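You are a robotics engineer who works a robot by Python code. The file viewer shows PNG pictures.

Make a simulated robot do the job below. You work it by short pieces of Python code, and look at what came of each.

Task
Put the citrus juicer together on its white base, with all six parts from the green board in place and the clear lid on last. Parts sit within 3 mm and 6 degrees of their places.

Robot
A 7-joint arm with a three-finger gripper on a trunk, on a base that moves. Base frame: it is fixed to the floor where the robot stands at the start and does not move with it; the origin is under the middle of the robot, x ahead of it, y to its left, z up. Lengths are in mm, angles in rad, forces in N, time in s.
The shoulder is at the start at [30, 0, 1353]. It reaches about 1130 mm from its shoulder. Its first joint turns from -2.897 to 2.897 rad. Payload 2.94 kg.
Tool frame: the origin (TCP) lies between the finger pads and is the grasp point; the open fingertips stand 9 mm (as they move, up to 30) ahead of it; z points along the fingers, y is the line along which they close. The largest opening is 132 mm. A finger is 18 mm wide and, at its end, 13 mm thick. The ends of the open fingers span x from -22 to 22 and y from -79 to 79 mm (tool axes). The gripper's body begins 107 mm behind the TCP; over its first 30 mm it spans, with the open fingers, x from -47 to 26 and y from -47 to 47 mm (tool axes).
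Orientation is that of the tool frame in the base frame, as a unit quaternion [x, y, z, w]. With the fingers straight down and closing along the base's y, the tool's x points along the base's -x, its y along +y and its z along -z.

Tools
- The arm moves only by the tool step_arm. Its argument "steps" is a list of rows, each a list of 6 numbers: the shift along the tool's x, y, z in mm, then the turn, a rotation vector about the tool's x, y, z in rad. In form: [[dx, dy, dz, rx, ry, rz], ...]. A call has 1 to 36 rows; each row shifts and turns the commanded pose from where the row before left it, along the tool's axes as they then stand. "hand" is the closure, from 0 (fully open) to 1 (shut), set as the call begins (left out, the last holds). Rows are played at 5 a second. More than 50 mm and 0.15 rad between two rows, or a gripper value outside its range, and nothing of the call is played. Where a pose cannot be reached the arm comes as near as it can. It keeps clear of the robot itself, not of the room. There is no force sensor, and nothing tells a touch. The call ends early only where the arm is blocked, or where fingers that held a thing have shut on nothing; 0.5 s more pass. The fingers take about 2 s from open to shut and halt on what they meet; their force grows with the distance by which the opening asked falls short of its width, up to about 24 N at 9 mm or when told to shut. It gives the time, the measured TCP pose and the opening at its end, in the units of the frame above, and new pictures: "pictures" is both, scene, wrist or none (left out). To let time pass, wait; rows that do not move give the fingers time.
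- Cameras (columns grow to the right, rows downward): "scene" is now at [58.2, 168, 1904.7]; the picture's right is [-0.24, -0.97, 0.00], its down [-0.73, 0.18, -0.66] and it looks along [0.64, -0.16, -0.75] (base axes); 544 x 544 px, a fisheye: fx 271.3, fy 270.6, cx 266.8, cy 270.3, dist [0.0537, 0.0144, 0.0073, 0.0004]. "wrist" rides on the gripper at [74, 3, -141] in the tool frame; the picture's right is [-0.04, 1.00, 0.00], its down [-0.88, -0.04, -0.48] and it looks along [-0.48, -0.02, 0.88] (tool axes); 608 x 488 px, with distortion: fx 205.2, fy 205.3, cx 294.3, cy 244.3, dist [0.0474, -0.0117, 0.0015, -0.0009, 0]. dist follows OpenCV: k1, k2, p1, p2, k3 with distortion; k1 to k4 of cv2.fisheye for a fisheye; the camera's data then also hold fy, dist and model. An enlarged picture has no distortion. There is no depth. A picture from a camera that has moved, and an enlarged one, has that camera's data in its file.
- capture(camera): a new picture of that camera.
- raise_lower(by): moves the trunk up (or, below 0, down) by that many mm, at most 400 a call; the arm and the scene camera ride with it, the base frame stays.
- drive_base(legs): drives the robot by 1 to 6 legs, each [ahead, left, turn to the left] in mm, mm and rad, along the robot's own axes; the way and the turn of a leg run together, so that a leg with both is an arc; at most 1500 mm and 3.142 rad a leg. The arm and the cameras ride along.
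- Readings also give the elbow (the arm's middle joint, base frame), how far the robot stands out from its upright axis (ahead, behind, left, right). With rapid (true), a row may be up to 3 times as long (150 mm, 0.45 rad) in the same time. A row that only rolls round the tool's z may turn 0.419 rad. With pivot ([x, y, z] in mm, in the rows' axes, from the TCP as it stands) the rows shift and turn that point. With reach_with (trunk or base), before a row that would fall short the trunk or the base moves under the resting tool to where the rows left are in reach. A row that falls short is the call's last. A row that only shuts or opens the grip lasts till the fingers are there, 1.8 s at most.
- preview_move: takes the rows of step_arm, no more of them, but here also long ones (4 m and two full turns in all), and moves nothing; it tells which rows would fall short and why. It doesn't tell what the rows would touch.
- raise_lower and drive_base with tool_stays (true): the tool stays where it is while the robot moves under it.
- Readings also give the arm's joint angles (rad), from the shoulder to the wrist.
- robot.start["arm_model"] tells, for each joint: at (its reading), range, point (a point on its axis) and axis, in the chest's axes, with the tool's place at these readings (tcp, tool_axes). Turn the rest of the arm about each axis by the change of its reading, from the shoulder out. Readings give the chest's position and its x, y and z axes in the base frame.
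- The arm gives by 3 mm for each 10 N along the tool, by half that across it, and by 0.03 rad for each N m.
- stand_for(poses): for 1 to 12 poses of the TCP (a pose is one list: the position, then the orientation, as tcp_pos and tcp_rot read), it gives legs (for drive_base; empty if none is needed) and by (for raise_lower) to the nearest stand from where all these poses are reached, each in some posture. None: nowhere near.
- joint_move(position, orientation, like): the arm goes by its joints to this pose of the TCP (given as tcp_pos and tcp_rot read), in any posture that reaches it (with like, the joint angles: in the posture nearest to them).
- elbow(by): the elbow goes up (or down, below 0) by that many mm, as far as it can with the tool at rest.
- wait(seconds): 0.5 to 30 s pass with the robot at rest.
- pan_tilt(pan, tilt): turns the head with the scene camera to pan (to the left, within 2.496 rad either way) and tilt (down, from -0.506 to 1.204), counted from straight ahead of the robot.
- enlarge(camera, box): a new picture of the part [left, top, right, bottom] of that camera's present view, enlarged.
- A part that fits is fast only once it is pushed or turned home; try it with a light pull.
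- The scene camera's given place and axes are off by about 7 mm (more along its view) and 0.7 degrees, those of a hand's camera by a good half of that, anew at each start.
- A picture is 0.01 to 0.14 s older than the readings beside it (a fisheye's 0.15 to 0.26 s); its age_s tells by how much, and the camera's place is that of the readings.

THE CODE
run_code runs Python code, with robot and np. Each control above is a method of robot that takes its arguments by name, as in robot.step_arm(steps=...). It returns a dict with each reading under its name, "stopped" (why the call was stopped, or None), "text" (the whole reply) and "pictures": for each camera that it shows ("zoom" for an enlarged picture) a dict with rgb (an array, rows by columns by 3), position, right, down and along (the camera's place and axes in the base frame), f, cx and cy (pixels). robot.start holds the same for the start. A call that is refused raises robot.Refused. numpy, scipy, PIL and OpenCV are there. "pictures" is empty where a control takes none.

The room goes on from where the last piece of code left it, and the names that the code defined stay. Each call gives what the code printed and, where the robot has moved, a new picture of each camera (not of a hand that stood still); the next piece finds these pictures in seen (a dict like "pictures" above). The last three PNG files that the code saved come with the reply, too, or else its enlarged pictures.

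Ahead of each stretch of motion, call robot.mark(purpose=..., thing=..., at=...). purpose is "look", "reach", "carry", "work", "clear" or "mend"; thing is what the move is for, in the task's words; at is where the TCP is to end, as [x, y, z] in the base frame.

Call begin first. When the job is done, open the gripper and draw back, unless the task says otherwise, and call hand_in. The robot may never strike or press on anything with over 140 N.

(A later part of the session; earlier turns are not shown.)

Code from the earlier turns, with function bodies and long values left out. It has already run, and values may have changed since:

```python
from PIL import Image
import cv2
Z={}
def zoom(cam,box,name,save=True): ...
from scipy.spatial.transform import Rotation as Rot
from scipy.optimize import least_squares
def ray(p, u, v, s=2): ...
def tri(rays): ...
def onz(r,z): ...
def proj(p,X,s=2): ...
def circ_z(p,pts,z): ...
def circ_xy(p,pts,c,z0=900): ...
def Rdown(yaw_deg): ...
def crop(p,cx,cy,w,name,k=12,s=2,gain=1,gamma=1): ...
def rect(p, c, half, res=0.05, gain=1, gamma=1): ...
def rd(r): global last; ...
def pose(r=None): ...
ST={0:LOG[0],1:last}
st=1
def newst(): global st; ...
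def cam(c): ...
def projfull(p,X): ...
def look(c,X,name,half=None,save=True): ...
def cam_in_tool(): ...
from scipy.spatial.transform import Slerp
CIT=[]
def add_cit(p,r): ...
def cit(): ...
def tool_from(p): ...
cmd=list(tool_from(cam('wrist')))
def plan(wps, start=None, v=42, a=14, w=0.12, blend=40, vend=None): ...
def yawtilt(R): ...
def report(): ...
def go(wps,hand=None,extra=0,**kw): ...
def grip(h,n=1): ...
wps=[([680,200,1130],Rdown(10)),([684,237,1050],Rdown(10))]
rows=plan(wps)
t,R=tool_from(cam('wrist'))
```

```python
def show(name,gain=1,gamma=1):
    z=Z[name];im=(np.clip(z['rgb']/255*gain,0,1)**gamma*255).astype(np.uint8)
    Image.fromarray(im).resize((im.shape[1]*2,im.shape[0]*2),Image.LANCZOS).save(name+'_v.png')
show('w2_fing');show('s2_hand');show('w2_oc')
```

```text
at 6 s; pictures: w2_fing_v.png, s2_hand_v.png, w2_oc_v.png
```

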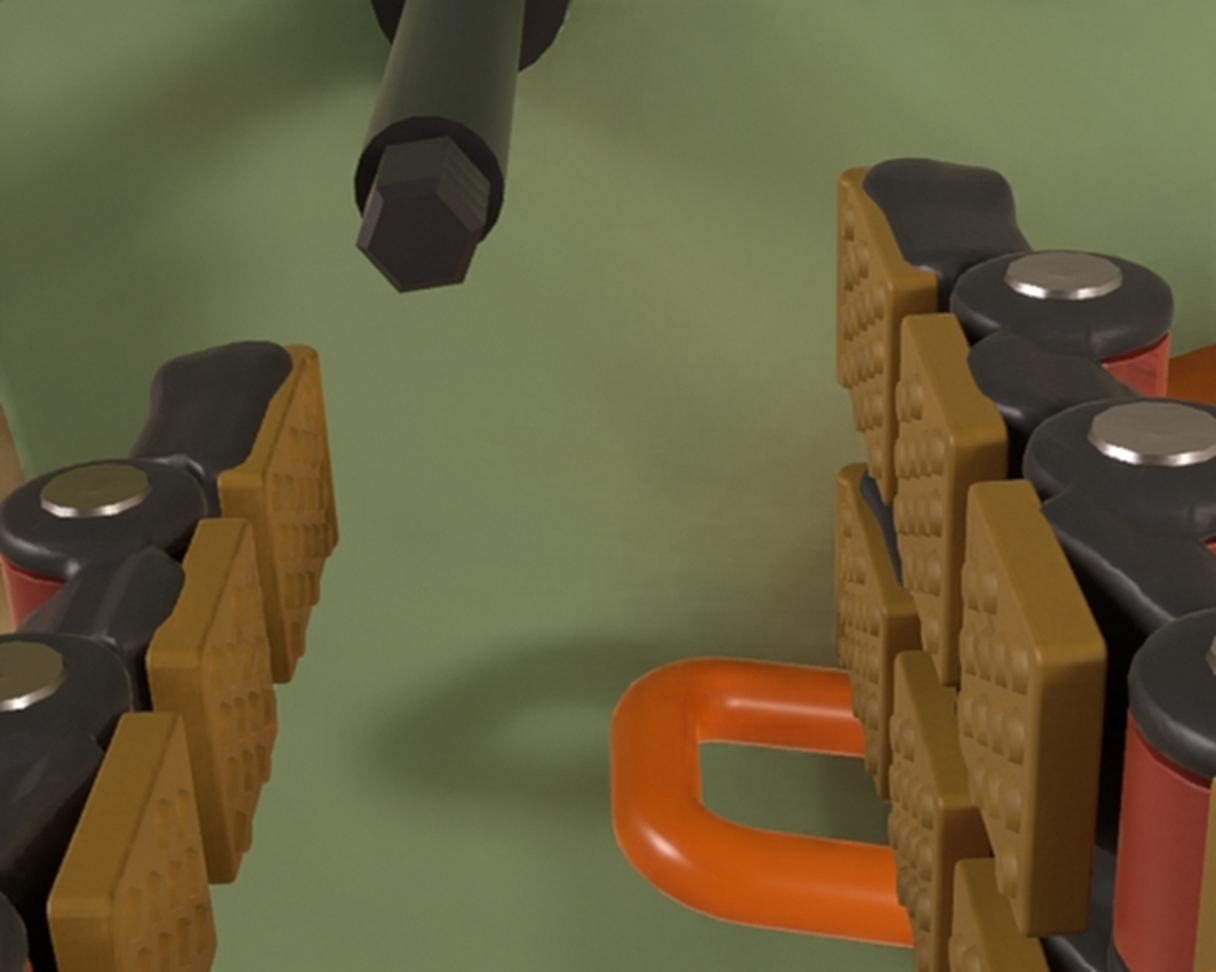

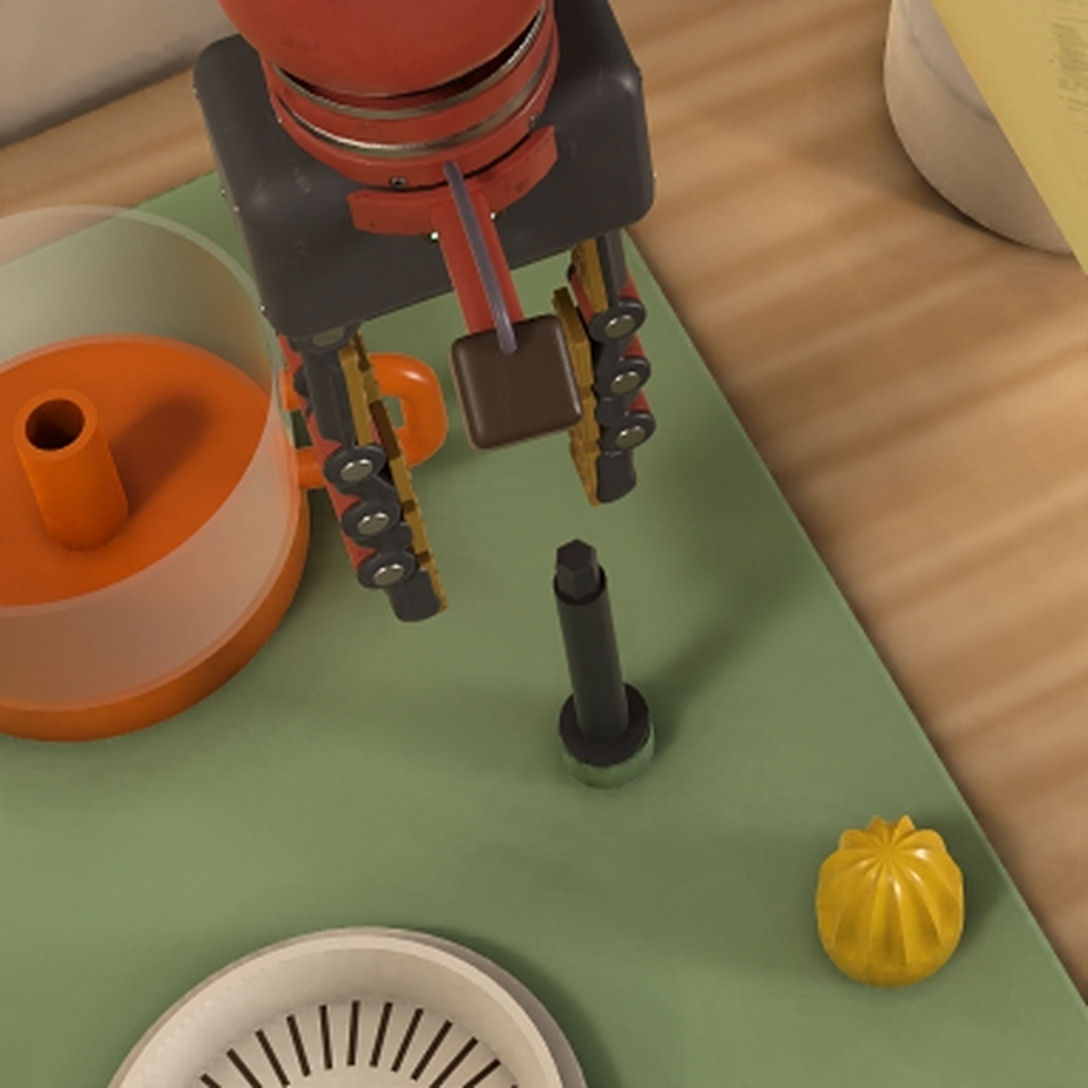

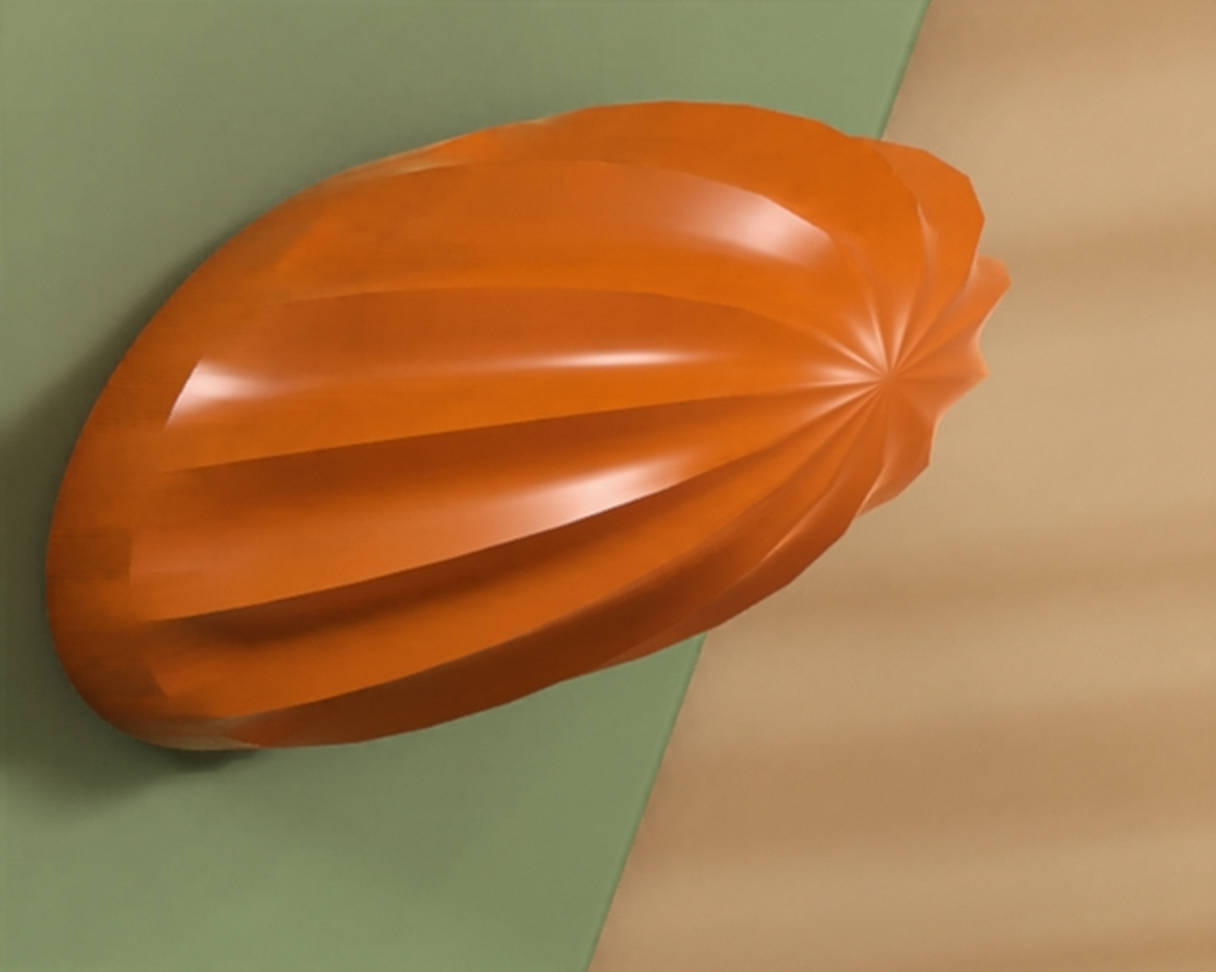

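```python
from scipy.ndimage import map_coordinates, gaussian_filter
def edges(p,X,N,search=4,sig=0.8,pol=0,ch=None):
    # X: 3D curve samples, N: tangent directions; returns edge pixels (scale 2), strength
    uv=proj(p,X,1);t=proj(p,X+0.05*N,1)-uv;t/=np.linalg.norm(t,axis=1)[:,None];n=np.c_[-t[:,1],t[:,0]]
    s=np.arange(-search,search+.01,0.1)
    pts=uv[:,None,:]+s[None,:,None]*n[:,None,:]
    im=gaussian_filter(p['rgb'].astype(float),(sig,sig,0))
    pr=np.stack([map_coordinates(im[...,k],[pts[...,1],pts[...,0]],order=3,mode='nearest') for k in range(3)],-1)
    g=np.gradient(pr,0.1,axis=1)
    G=np.linalg.norm(g,axis=2) if pol==0 else pol*(g@(np.ones(3)/1.73 if ch is None else np.array(ch)))
    i=G.argmax(1);H,W=im.shape[:2]
    e=pts[np.arange(len(X)),i];stg=G.max(1)
    ok=(i>0)&(i<len(s)-1)&(e[:,0]>2)&(e[:,1]>2)&(e[:,0]<W-3)&(e[:,1]<H-3)
    return (e+0.5)*2-0.5,stg*ok
def backz(p,e,z):
    e=(np.asarray(e,float)+0.5)/2-0.5
    d=p['along']+np.outer((e[:,0]-p['cx'])/p['f'],p['right'])+np.outer((e[:,1]-p['cy'])/p['f'],p['down'])
    return p['position']+d*((z-p['position'][2])/d[:,2])[:,None]
def fitcirc(p,c,r,search=(6,3,2),ang=(0,360),minstr=3,fixr=False,**kw):
    c=np.array(c,float);a=np.radians(np.linspace(*ang,120,endpoint=False))
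    for sr in search:
        X=c+r*np.c_[np.cos(a),np.sin(a),0*a];e,sg=edges(p,X,np.c_[-np.sin(a),np.cos(a),0*a],sr,**kw)
        P=backz(p,e[sg>minstr],c[2])[:,:2]
        s=least_squares(lambda x:np.linalg.norm(P-x[:2],axis=1)-(r if fixr else x[2]),[c[0],c[1],r],loss='cauchy',f_scale=0.2)
        c[:2]=s.x[:2];r=r if fixr else s.x[2]
    return c,round(float(r),2),round(float(np.median(np.abs(s.fun))),2),len(P)
def fithex(p,c,af,a0,search=(4,2,1.5),sides=range(6),minstr=2,**kw):
    c=np.array(c,float);a0=np.radians(a0)
    for sr in search:
        X=[];T=[];K=[]
        for k in sides:
            a=a0+np.radians(30+60*k);n=np.array([np.cos(a),np.sin(a),0]);t=np.array([-n[1],n[0],0])
            for u in np.linspace(-0.2,0.2,12): X.append(c+n*af/2+t*u*af);T.append(t);K.append(k)
        e,sg=edges(p,np.array(X),np.array(T),sr,**kw);m=sg>minstr;K=np.array(K)[m]
        P=backz(p,e[m],c[2])[:,:2]
        def f(x):
            a=x[3]+np.radians(30+60*K);return (P[:,0]-x[0])*np.cos(a)+(P[:,1]-x[1])*np.sin(a)-x[2]/2
        s=least_squares(f,[c[0],c[1],af,a0],loss='cauchy',f_scale=0.1);c[:2]=s.x[:2];af,a0=s.x[2:]
    return c,round(float(af),2),round(float(np.degrees(a0)),2),round(float(np.median(np.abs(s.fun))),3)
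OBS=[] # (picture, point, uv, sigma px)
def obs(nm,pt,uv,sg=1.5): OBS.append((nm,pt,np.array(uv,float),sg))
def guess(nm,ref,uv,z): return onz(ray(Z[ref],*uv),z)
for nm,ref,uv in [('s_base','s_base',(529,450)),('s1_base','s_base',(529,450)),('w_base','w_base',(697,605)),('w2_base','w2_base',(376,614))]:
    f=fithex(Z[nm],guess(nm,ref,uv,924),11.5,-1.5);print(nm,f);obs(nm,'hole',proj(Z[nm],f[0])[0],0.7)
for nm,uv in [('s_str',(409,643)),('s1_sp',(316,926)),('w_sp',(1106,324)),('w1_str',(596,557)),('w2_str',(457,427))]:
    f=fitcirc(Z[nm],guess(nm,nm,uv,861),11);print(nm,f);obs(nm,'str',proj(Z[nm],f[0])[0],1)
for nm,uv in [('s_jug',(364,313)),('s1_sp',(38,180)),('s2_hand',(55,424)),('w_jug',(922,778)),('w1_jug',(855,576))]:
    f=fitcirc(Z[nm],guess(nm,nm,uv,935),8.4,search=(3,2));print(nm,f);obs(nm,'tube',proj(Z[nm],f[0])[0],0.7)
for nm,uv in [('s_sp',(189,153)),('s1_sp',(541,306)),('s2_hand',(576,556)),('w_sp',(959,884)),('w1_jug',(607,283)),('w2_sp',(402,630))]: obs(nm,'sptop',uv)
for nm,uv in [('s_sp',(510,451)),('s1_sp',(846,590)),('s2_hand',(888,850)),('w_sp',(581,534)),('w2_yc',(311,462))]: obs(nm,'yc',uv)
for nm,uv in [('s_lid',(487,728)),('w2_oc',(889,377))]: obs(nm,'oc',uv)
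for nm,uv in [('s_sp',(831,823)),('w_sp',(337,136))]: obs(nm,'bcorner',uv,3)
for nm,uv in [('s_base',(1003,21)),('w_fingers',(659,606))]: obs(nm,'ccorner',uv,3)
# caps of the finger joints (each stand its own points)
for k,(a,b) in enumerate([((257,730),(931,267)),((276,679),(1004,320)),((294,626),(1118,401))]): obs('s_hand',f'c0_{k}',a,2);obs('w_fingers',f'c0_{k}',b,1.5)
obs('s2_hand','c2_0',(386,573));obs('w2_fing','c2_0',(1063,272))
obs('s2_hand','c2_1',(372,521));obs('w2_fing','c2_1',(1157,430),3)
obs('s2_hand','c2_2',(356,467));obs('w2_jug','c2_2',(388,266))
obs('s2_hand','t2_0',(630,432));obs('w2_fing','t2_0',(94,487))
OFF={'w':np.zeros(6),'s':np.zeros(6)};SOFF={}
def corr(nm,off=None,so=None):
    p=Z[nm] if isinstance(nm,str) else nm
    k='w' if p['rgb'].shape[1]==608 else 's'
    o=(off or OFF)[k]+(SOFF if so is None else so).get((k,p.get('st')),0)
    M=np.c_[p['right'],p['down'],p['along']];M2=M@Rot.from_rotvec(o[3:]/1000).as_matrix()
    q=dict(p);q['position']=p['position']+M@o[:3];q['right'],q['down'],q['along']=M2.T;return q
PTS={};TOBS=[]
def BA(verbose=True,extra=None):
    names=sorted({o[1] for o in OBS});sts=sorted({(o[0][0],Z[o[0]]['st']) for o in OBS})
    X0=[tri([ray(Z[o[0]],*o[2]) for o in OBS if o[1]==n])[0] for n in names]
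    def unpack(x):
        off={'w':x[:6],'s':x[6:12]};so={k:x[12+6*i:18+6*i] for i,k in enumerate(sts)}
        P=dict(zip(names,x[12+6*len(sts):].reshape(-1,3)));return off,so,P
    def f(x):
        off,so,P=unpack(x);C={}
        r=[]
        for nm,pt,uv,sg in OBS:
            if nm not in C: C[nm]=corr(nm,off,so)
            r+=list((proj(C[nm],P[pt])[0]-uv)/sg)
        r+=list(off['w']/[2.5,2.5,3.5,4,4,4])+list(off['s']/[4,4,8,7,7,7])
        for k in sts: r+=list(so[k]/[.3,.3,.3,.5,.5,.5])
        if extra: r+=list(extra(off,so,P))
        return np.array(r)
    s=least_squares(f,np.r_[np.zeros(12+6*len(sts)),np.ravel(X0)],loss='soft_l1',f_scale=2)
    off,so,P=unpack(s.x);OFF.update(off);SOFF.clear();SOFF.update(so);PTS.update(P)
    sd=np.sqrt(np.diag(np.linalg.inv(s.jac.T@s.jac)))
    print('wrist',off['w'],'+-',sd[:6]);print('scene',off['s'],'+-',sd[6:12],'cost',s.cost)
    if verbose:
        for k in sts: print(k,so[k])
        for n in names: print(n,P[n],[(o[0],np.round(s.fun[2*i:2*i+2]*o[3],1).tolist()) for i,o in enumerate(OBS) if o[1]==n])
BA()
```

```text
s_base (array([877.91,  38.02, 924.  ]), 11.21, -3.35, 0.047)
s1_base (array([875.49,  37.36, 924.  ]), 11.22, -2.91, 0.042)
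w_base (array([899.92,  38.29, 924.  ]), 11.36, -2.65, 0.051)
w2_base (array([903.7 ,   6.45, 924.  ]), 12.15, -3.21, 0.013)
s_str (array([571.15, 330.2 , 861.  ]), 10.74, 0.05, 120)
s1_sp (array([566.98, 328.81, 861.  ]), 10.74, 0.04, 120)
w_sp (array([579.9, 337.4, 861. ]), 10.89, 0.02, 120)
w1_str (array([574.24, 334.47, 861.  ]), 10.93, 0.02, 120)
w2_str (array([567.38, 314.77, 861.  ]), 11.44, 0.02, 120)
s_jug (array([779.91, 377.12, 935.  ]), 8.34, 0.03, 120)
s1_sp (array([776.59, 376.19, 935.  ]), 8.32, 0.03, 120)
s2_hand (array([776.59, 375.83, 935.  ]), 8.32, 0.04, 120)
w_jug (array([793.06, 383.75, 935.  ]), 8.27, 0.04, 120)
w1_jug (array([788.5 , 382.29, 935.  ]), 8.38, 0.04, 120)
wrist [ 0.47  1.24 -1.3   1.86  2.35  3.18] +- [2.22 2.26 3.4  2.65 1.05 1.66]
scene [ 1.44  1.85 12.01 15.12  6.49 -8.2 ] +- [2.52 2.79 3.2  2.76 2.12 1.49] cost 32.61080573965307
('s', 0) [-0.05 -0.03  0.02 -0.08 -0.1  -0.28]
('s', 1) [ 0.   -0.04 -0.    0.15  0.1   0.12]
('s', 2) [ 0.05  0.08 -0.   -0.01  0.03  0.12]
('w', 0) [ 0.01  0.07 -0.05 -0.61  0.18 -0.21]
('w', 1) [-0.07 -0.07  0.05  0.36 -0.12  0.02]
('w', 2) [ 0.06  0.02 -0.01  0.21 -0.02  0.23]
bcorner [512.61  89.51 883.84] [('s_sp', [0.3, 0.6]), ('w_sp', [0.2, 0.7])]
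c0_0 [ 452.18 -179.33 1260.83] [('s_hand', [-0.7, -2.3]), ('w_fingers', [-0.1, -0.9])]
c0_1 [ 451.98 -179.08 1286.65] [('s_hand', [-0.3, -1.1]), ('w_fingers', [-0.0, -0.4])]
c0_2 [ 451.9  -178.27 1312.21] [('s_hand', [-0.0, -0.0]), ('w_fingers', [0.0, -0.0])]
c2_0 [ 661.76  267.22 1038.5 ] [('s2_hand', [2.8, 1.9]), ('w2_fing', [0.4, 0.6])]
c2_1 [ 661.66  267.81 1065.03] [('s2_hand', [1.0, 1.4]), ('w2_fing', [0.6, 1.5])]
c2_2 [ 661.4   268.46 1091.6 ] [('s2_hand', [0.4, 1.1]), ('w2_jug', [0.0, 0.2])]
ccorner [1100.65 -194.99  877.61] [('s_base', [-0.2, 0.5]), ('w_fingers', [-0.8, 1.8])]
hole [877.67  26.5  946.98] [('s_base', [0.1, -0.1]), ('s1_base', [0.2, -0.2]), ('w_base', [0.1, 0.2]), ('w2_base', [0.1, -0.2])]
oc [545.42 480.51 945.51] [('s_lid', [1.3, 1.1]), ('w2_oc', [0.3, 0.4])]
sptop [679.75 221.34 997.37] [('s_sp', [-0.3, -2.1]), ('s1_sp', [0.1, -0.7]), ('s2_hand', [-0.8, -1.9]), ('w_sp', [0.4, 2.5]), ('w1_jug', [-1.4, 0.7]), ('w2_sp', [0.6, -2.7])]
str [571.01 308.75 891.36] [('s_str', [0.1, -0.0]), ('s1_sp', [0.1, -0.1]), ('w_sp', [-0.7, -1.0]), ('w1_str', [1.0, -0.1]), ('w2_str', [-0.1, 0.3])]
t2_0 [ 681.41  202.7  1048.65] [('s2_hand', [-0.1, 0.6]), ('w2_fing', [-0.1, 0.1])]
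tube [776.   356.68 958.62] [('s_jug', [0.1, -0.0]), ('s1_sp', [0.1, 0.0]), ('s2_hand', [-0.3, -0.7]), ('w_jug', [0.4, -0.6]), ('w1_jug', [-0.2, -0.2])]
yc [612.03 154.18 928.87] [('s_sp', [-1.9, 4.0]), ('s1_sp', [-2.2, 1.8]), ('s2_hand', [-1.4, 0.2]), ('w_sp', [-0.9, 7.3]), ('w2_yc', [-1.5, 0.0])]
at 6 s; pictures: none, as the robot has not moved
```

```python
show('w1_thumb');show('w1_two');show('s1_hand')
```

```text
at 6 s; pictures: w1_thumb_v.png, w1_two_v.png, s1_hand_v.png
```

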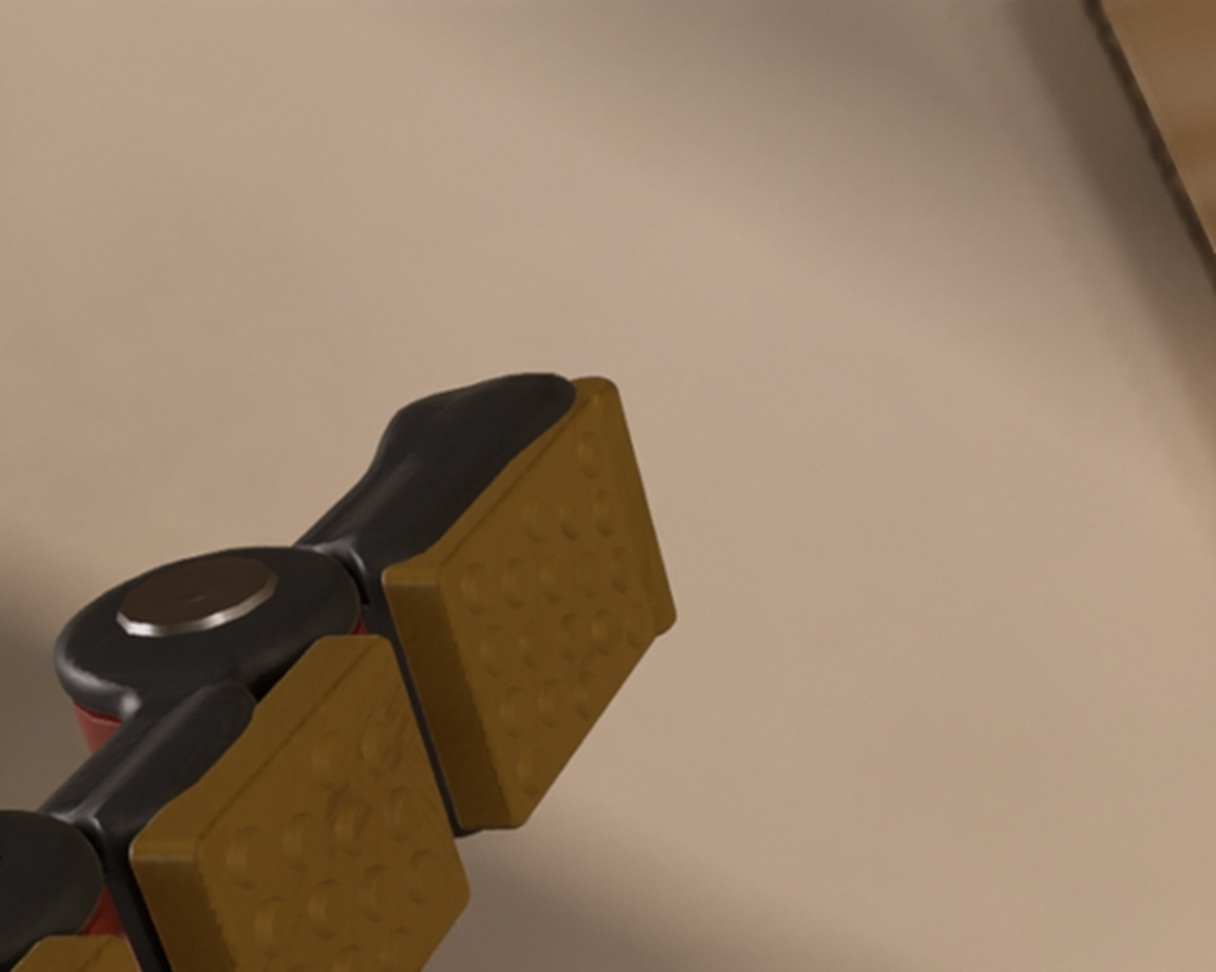

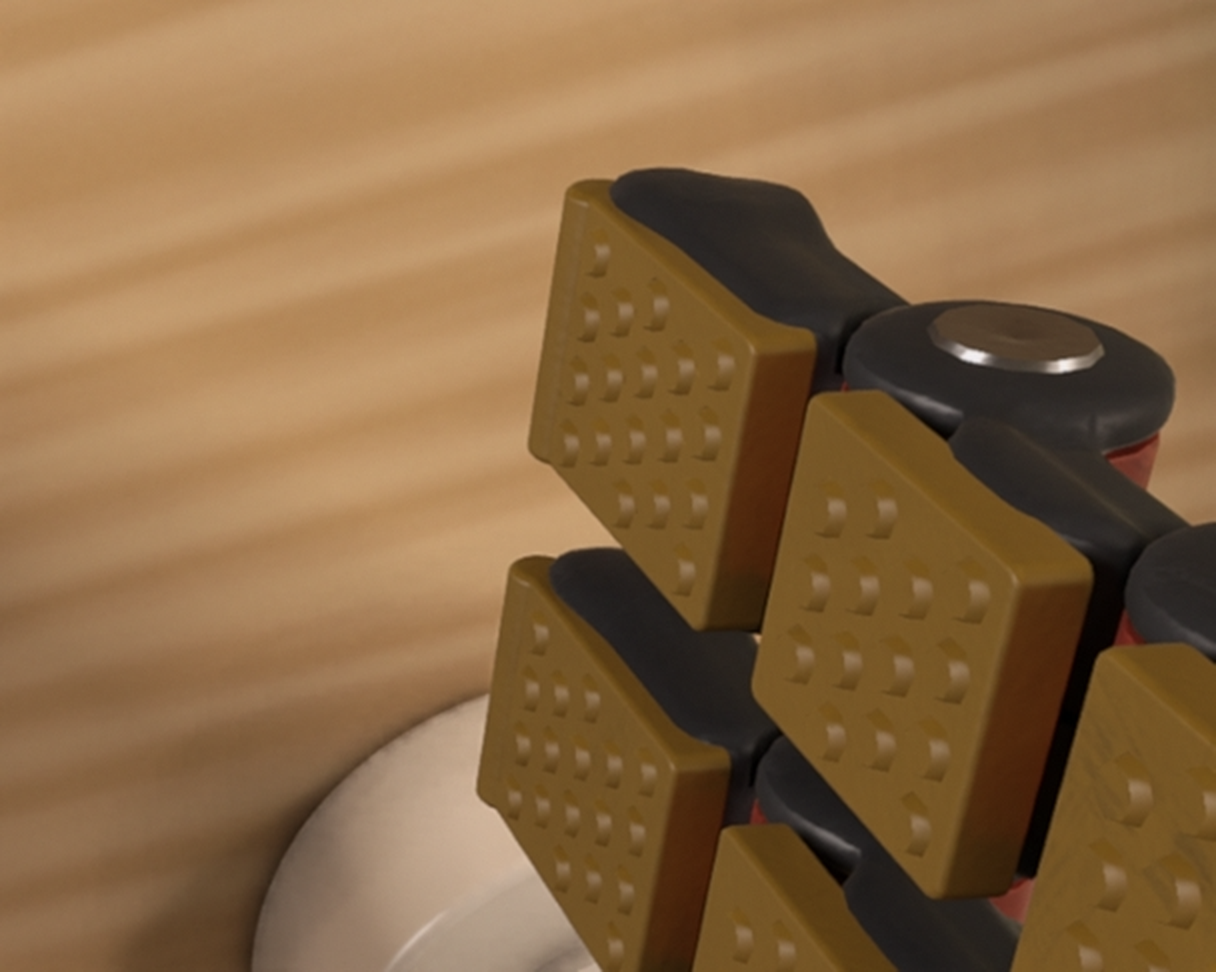

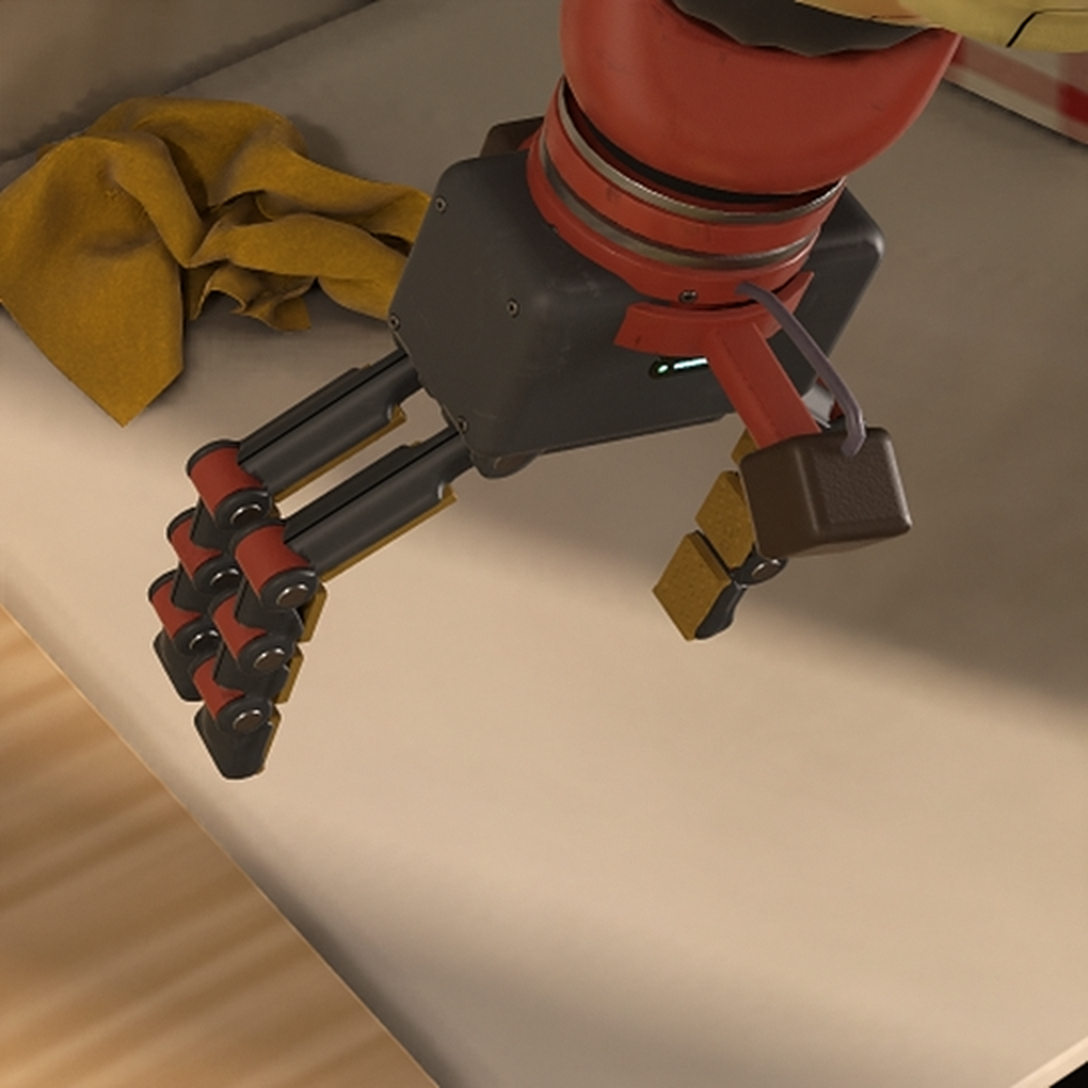

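```python
def toolat(s_):
    for nm,z in Z.items():
        if nm[0]=='w' and z.get('st')==s_: return tool_from(z)
# (picture, finger(-1,0,1), side(+1 near), which, uv)
FO=[('w1_thumb',0,1,'tip',(615,384)),('w1_thumb',0,-1,'tip',(677,620)),('w1_thumb',0,1,'rear',(438,577)),('w1_thumb',0,-1,'rear',(520,825)),
('w1_two',1,1,'tip',(569,186)),('w1_two',1,-1,'tip',(528,452)),('w1_two',1,1,'rear',(755,349)),('w1_two',1,-1,'rear',(697,627)),
('w1_two',-1,1,'tip',(513,562)),('w1_two',-1,-1,'tip',(476,797)),('w1_two',-1,1,'rear',(678,767)),
('s1_hand',0,1,'tip',(687,639)),('s1_hand',0,-1,'tip',(653,591)),
('w2_fing',0,1,'tip2',(317,349)),('w2_fing',0,-1,'tip2',(339,548)),('w2_fing',1,1,'tip2',(839,172)),('w2_fing',1,-1,'tip2',(838,383)),('w2_fing',-1,1,'tip2',(837,469)),('w2_fing',-1,-1,'tip2',(837,655)),
('w2_fing',0,1,'rear2',(254,482)),('w2_fing',0,-1,'rear2',(291,679)),('w2_fing',1,1,'rear2',(897,284)),('w2_fing',-1,1,'rear2',(886,610))]
E0=np.array([8.5,13,9,-12,27,6,66.1,66.6,21.2,21.7,0,0.])
def BA(verbose=True):
    global EX
    names=sorted({o[1] for o in OBS});sts=sorted({(o[0][0],Z[o[0]]['st']) for o in OBS})
    X0=[tri([ray(corr(o[0]),*o[2]) for o in OBS if o[1]==n])[0] for n in names]
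    TL={s_:toolat(s_) for s_ in (1,2)};ne=len(E0)
    def unpack(x):
        off={'w':x[:6],'s':x[6:12]};so={k:x[12+6*i:18+6*i] for i,k in enumerate(sts)}
        P=dict(zip(names,x[12+6*len(sts):-ne].reshape(-1,3)));return off,so,P,x[-ne:]
    def f(x):
        off,so,P,e=unpack(x);C={};r=[]
        for nm,pt,uv,sg in OBS:
            if nm not in C: C[nm]=corr(nm,off,so)
            r+=list((proj(C[nm],P[pt])[0]-uv)/sg)
        C={}
        for nm,fi,sd,wh,uv in FO:
            if nm not in C: C[nm]=corr(nm,off,so if nm[0]=='s' else {})
            i=['tip','rear','tip2','rear2'].index(wh);t,R=TL[Z[nm]['st']]
            X=t+R.apply([fi*e[1]+sd*e[0],e[6+i]*(1 if fi else -1)+e[10+i//2],e[2+i]])
            r+=list((proj(C[nm],X)[0]-uv)/2.5)
        r+=[(e[2]-8.8)/0.8,(e[6]-66.15)/0.4,(e[8]-21.25)/0.4,e[10]/0.2,e[11]/0.2]
        r+=list(off['w']/[3,3,4,4,4,4])+list(off['s']/[5,5,10,8,8,8])
        for k in sts: r+=list(so[k]/[.3,.3,.3,.5,.5,.5])
        return np.array(r)
    s=least_squares(f,np.r_[OFF['w'],OFF['s'],np.zeros(6*len(sts)),np.ravel(X0),E0],loss='soft_l1',f_scale=2)
    off,so,P,EX=unpack(s.x);OFF.update(off);SOFF.clear();SOFF.update(so);PTS.update(P)
    sd=np.sqrt(np.diag(np.linalg.inv(s.jac.T@s.jac)))
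    print('wrist',off['w'],'+-',sd[:6]);print('scene',off['s'],'+-',sd[6:12],'cost',s.cost);print('fingers',EX)
    if verbose:
        print(s.fun[2*len(OBS):2*len(OBS)+2*len(FO)]*2.5)
        for k in sts: print(k,so[k])
    for n in names:
        if '_' not in n or verbose: print(n,P[n],[(o[0],np.round(s.fun[2*i:2*i+2]*o[3],1).tolist()) for i,o in enumerate(OBS) if o[1]==n] if verbose else '')
OBS=[(a,b,c,4 if b in('yc','oc') else d) for a,b,c,d in OBS]
BA()
```

```text
wrist [ 1.47 -4.97 -2.41  1.65  1.51  2.9 ] +- [0.22 0.49 1.15 1.86 0.86 0.74]
scene [ 2.54  7.14 11.46 14.76  6.51 -8.81] +- [2.11 1.94 1.28 2.02 1.95 0.97] cost 52.06189182433879
fingers [  8.79  13.03   8.61 -15.55  29.3    5.53  66.12  67.35  21.32  22.92  -0.02   0.01]
[-0.64 -0.17 -0.42 -1.23  1.22 -3.44 -0.48  5.57  0.21  2.74  0.91 -1.84  1.37 -4.29  2.39  8.44 -2.09  4.94  0.13 -4.42 -3.77 -3.15 -1.   -1.22
 -0.71 -2.27 -0.04  2.5  -0.57 -5.96  0.06  3.12 -0.18 -2.21  0.26  4.39 -0.83 -1.41  5.63 -3.44 -4.5   7.07 -2.02 -1.66  2.84 -0.25]
('s', 0) [-0.06 -0.02  0.01  0.04 -0.13 -0.03]
('s', 1) [-0.01 -0.08  0.02  0.11  0.09 -0.09]
('s', 2) [ 0.07  0.13 -0.02 -0.1   0.07  0.1 ]
('w', 0) [ 0.04  0.23 -0.09 -0.61  0.2  -0.11]
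('w', 1) [-0.04 -0.04  0.06  0.3  -0.09  0.07]
('w', 2) [0.05 0.04 0.04 0.18 0.03 0.05]
bcorner [506.77  89.61 882.9 ] [('s_sp', [0.5, 0.9]), ('w_sp', [0.3, 1.1])]
c0_0 [ 446.29 -178.37 1259.33] [('s_hand', [-0.5, -1.4]), ('w_fingers', [-0.1, -0.6])]
c0_1 [ 446.08 -178.11 1285.07] [('s_hand', [-0.0, -0.2]), ('w_fingers', [-0.0, -0.1])]
c0_2 [ 446.   -177.26 1310.53] [('s_hand', [0.1, 1.1]), ('w_fingers', [-0.0, 0.3])]
c2_0 [ 655.41  267.03 1037.54] [('s2_hand', [2.6, 1.8]), ('w2_fing', [0.4, 0.6])]
c2_1 [ 655.22  267.57 1064.08] [('s2_hand', [1.1, 1.4]), ('w2_fing', [0.6, 1.5])]
c2_2 [ 654.93  268.22 1090.45] [('s2_hand', [0.5, 1.6]), ('w2_jug', [0.0, 0.3])]
ccorner [1094.07 -194.21  876.2 ] [('s_base', [-0.2, 0.5]), ('w_fingers', [-0.8, 1.6])]
hole [871.26  26.88 945.66] [('s_base', [-0.0, -0.1]), ('s1_base', [0.3, 0.0]), ('w_base', [0.1, 0.2]), ('w2_base', [0.1, -0.1])]
oc [539.65 479.86 943.89] [('s_lid', [1.5, 1.3]), ('w2_oc', [0.4, 0.5])]
sptop [673.62 221.38 995.91] [('s_sp', [-0.8, -1.6]), ('s1_sp', [-0.4, -0.1]), ('s2_hand', [-1.4, -1.7]), ('w_sp', [0.4, 2.7]), ('w1_jug', [-1.4, 0.7]), ('w2_sp', [0.1, -2.3])]
str [565.19 308.47 890.1 ] [('s_str', [0.0, 0.0]), ('s1_sp', [-0.3, 0.0]), ('w_sp', [-0.8, -0.5]), ('w1_str', [1.0, 0.0]), ('w2_str', [-0.3, 0.1])]
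t2_0 [ 675.75  202.69 1046.07] [('s2_hand', [-0.3, 1.3]), ('w2_fing', [-0.2, 0.3])]
tube [769.67 356.3  957.2 ] [('s_jug', [0.2, 0.1]), ('s1_sp', [0.2, 0.0]), ('s2_hand', [-0.4, -1.0]), ('w_jug', [0.4, -0.5]), ('w1_jug', [-0.2, -0.2])]
yc [606.09 154.3  927.45] [('s_sp', [-2.2, 4.6]), ('s1_sp', [-2.7, 2.6]), ('s2_hand', [-1.9, 0.5]), ('w_sp', [-1.3, 7.5]), ('w2_yc', [-2.0, -0.1])]
at 6 s; pictures: none, as the robot has not moved
```

```python
from PIL import ImageDraw
def circle(c,r,R=None,n=90):
    a=np.linspace(0,2*np.pi,n+1);X=r*np.c_[np.cos(a),np.sin(a),0*a]
    return np.array(c,float)+(X if R is None else R.apply(X))
def hexa(c,af,a0,R=None):
    a=np.radians(a0+60*np.arange(7));X=af/np.sqrt(3)*np.c_[np.cos(a),np.sin(a),0*a]
    return np.array(c,float)+(X if R is None else R.apply(X))
def overlay(nm,curves,gamma=1,p=None,out=None,cropbox=None,s=2):
    p=p or corr(nm);im=((p['rgb']/255)**gamma*255).astype(np.uint8)
    im=np.array(Image.fromarray(im).resize((im.shape[1]*s,im.shape[0]*s),Image.LANCZOS))
    for i,cv in enumerate(curves):
        cv2.polylines(im,[np.round(proj(p,cv,s)*16).astype(np.int32)],False,[(0,255,255),(255,0,255),(0,0,255),(255,0,0)][i%4],1,cv2.LINE_AA,4)
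    im=Image.fromarray(im)
    if cropbox: im=im.crop([int(v*s/2) for v in cropbox])
    im.save((out or nm+'_o')+'.png')
def fit3(nms,c,r,angs=None,search=(5,3,2),minstr=2,fix={},**kw):
    # horizontal circle from several pictures
    x=np.r_[c,r].astype(float);P=[corr(n) for n in nms]
    for k,v in fix.items(): x[k]=v
    free=[i for i in range(4) if i not in fix]
    for sr in search:
        E=[]
        for i,p in enumerate(P):
            an=angs[i] if angs else (0,360)
            if an in('near','far'):
                d=p['position']-x[:3];a0=np.degrees(np.arctan2(d[1],d[0]))+(180 if an=='far' else 0);an=(a0-80,a0+80)
            a=np.radians(np.linspace(*an,100,endpoint=False))
            e,sg=edges(p,x[:3]+x[3]*np.c_[np.cos(a),np.sin(a),0*a],np.c_[-np.sin(a),np.cos(a),0*a],sr,**kw);E.append(e[sg>minstr])
        def f(y):
            z=x.copy();z[free]=y
            return np.concatenate([np.linalg.norm(backz(p,e,z[2])[:,:2]-z[:2],axis=1)-z[3] for p,e in zip(P,E)])
        s=least_squares(f,x[free],loss='cauchy',f_scale=0.2);x[free]=s.x
    return x,round(float(np.median(np.abs(s.fun))),3),[len(e) for e in E]
print('collar top',fit3(['w2_sp','w1_jug','w_sp','s2_hand'],[673.6,221.4,902],13,['far']*4))
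print('collar bot',fit3(['w2_sp','w1_jug','w_sp','s2_hand'],[673.6,221.4,899],13,['near']*4))
print('holder bot',fit3(['w2_sp','w1_jug','w_sp','s2_hand'],[673.6,221.4,886],13.5,['near']*4,minstr=1))
print('shoulder',tri([ray(corr('w2_sp'),413,565),ray(corr('w1_jug'),547,260),ray(corr('s2_hand'),580,582)]))
print('shoulder',fit3(['w2_sp','w1_jug','w_sp'],[673.6,221.4,982],7,['near']*3,minstr=1))
p=corr('w2_sp')
V=backz(p,[(330,637),(380,689),(453,679),(477,616),(424,557),(353,567)],994);print(V,V.mean(0),np.degrees(np.arctan2(*(V-V.mean(0))[:,1::-1].T))%60,np.linalg.norm(V-V.mean(0),axis=1)*np.sqrt(3))
print('hole',fithex(corr('w2_base'),PTS['hole'],11.2,-3))
print('boss',fit3(['w2_base','w_base','s1_base'],PTS['hole'],39.5,minstr=1))
c=PTS['sptop']
cv=[circle([c[0],c[1],902],13),circle([c[0],c[1],899],13),circle([c[0],c[1],982],7),hexa([c[0],c[1],994],10,-13),hexa([c[0],c[1],982],10,-13),circle([c[0],c[1],902],7)]
overlay('w2_sp',cv,gamma=0.6);overlay('w1_jug',cv,gamma=0.6,s=4,cropbox=[100,30,700,350])
```

```text
collar top (array([673.95, 221.5 , 902.73,  12.32]), 0.103, [53, 61, 70, 67])
collar bot (array([674.02, 221.07, 898.86,  12.62]), 0.123, [88, 100, 100, 100])
holder bot (array([673.78, 221.59, 886.54,  12.8 ]), 0.146, [89, 94, 88, 92])
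shoulder (array([673.22, 221.33, 982.59]), [0.09, 0.45, 0.36])
shoulder (array([673.51, 221.37, 982.85,   6.99]), 0.048, [100, 97, 100])
[[675.75 215.9  994.  ]
 [679.49 220.05 994.  ]
 [677.98 225.57 994.  ]
 [672.68 226.9  994.  ]
 [668.53 222.46 994.  ]
 [669.97 217.21 994.  ]] [674.07 221.35 994.  ] [47.12 46.53 47.2  44.05 48.63 45.32] [ 9.88  9.66  9.97  9.91  9.78 10.08]
hole (array([871.28,  26.87, 945.66]), 11.05, -3.37, 0.02)
boss (array([871.37,  26.88, 945.56,  38.97]), 0.122, [92, 88, 90])
at 6 s; pictures: w2_sp_o.png, w1_jug_o.png
```

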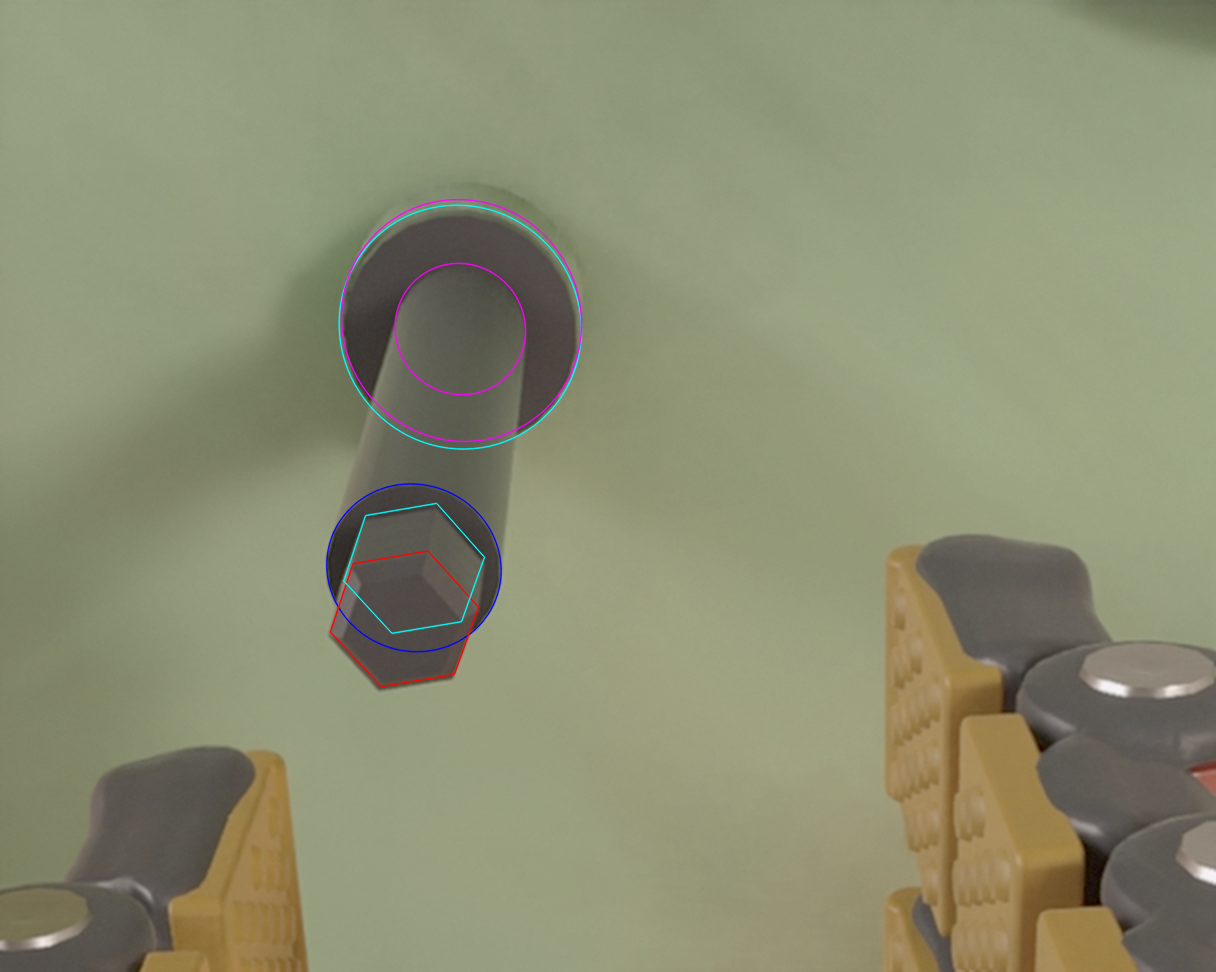

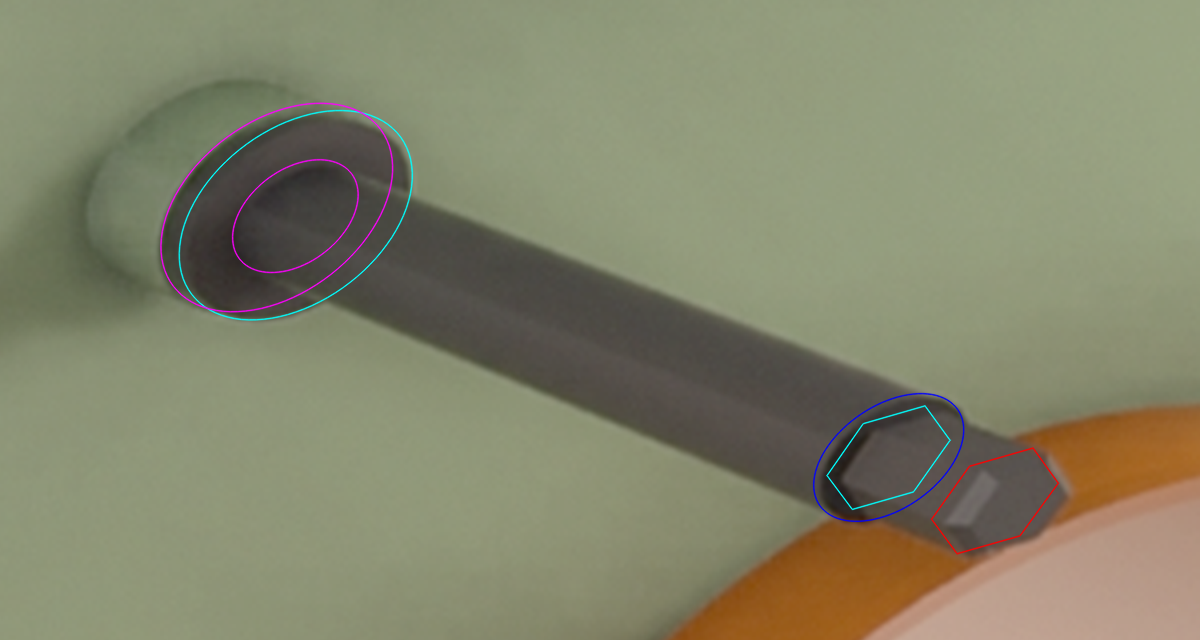

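```python
def now(): return tool_from(cam('wrist'))
def sync():
    p,R=now();cmd[0]=p;cmd[1]=R
sync()
robot.mark(purpose='reach',thing='spindle',at=[673.8,221.4,972])
go([([673.8,221.35,1026],Rdown(10)),([673.8,221.35,972],Rdown(10))],blend=12,a=8,v=22)
t,R=now();look('wrist',t+R.apply([0,0,20]),'sp');
c=np.array([673.8,221.35])
cv=[circle([*c,903],12.5),circle([*c,899],12.5),circle([*c,983],7),hexa([*c,995],10,-13.4)]
overlay(f'w{st}_sp',cv,gamma=0.6)
print(R.inv().apply(np.r_[c,955]-t))
```

```text
7 rows
st 3 t 8.0 stopped None | read [674.7, 221.7, 971.6] | cam-tcp [674.05 221.24 970.63] [10.3   0.04  0.35] | cmd [673.8  221.35 972.  ] [10.  0.  0.] | w 42.5
[ 0.2   0.24 15.63]
at 8 s; pictures: scene, wrist, w3_sp.png, w3_sp_o.png
```

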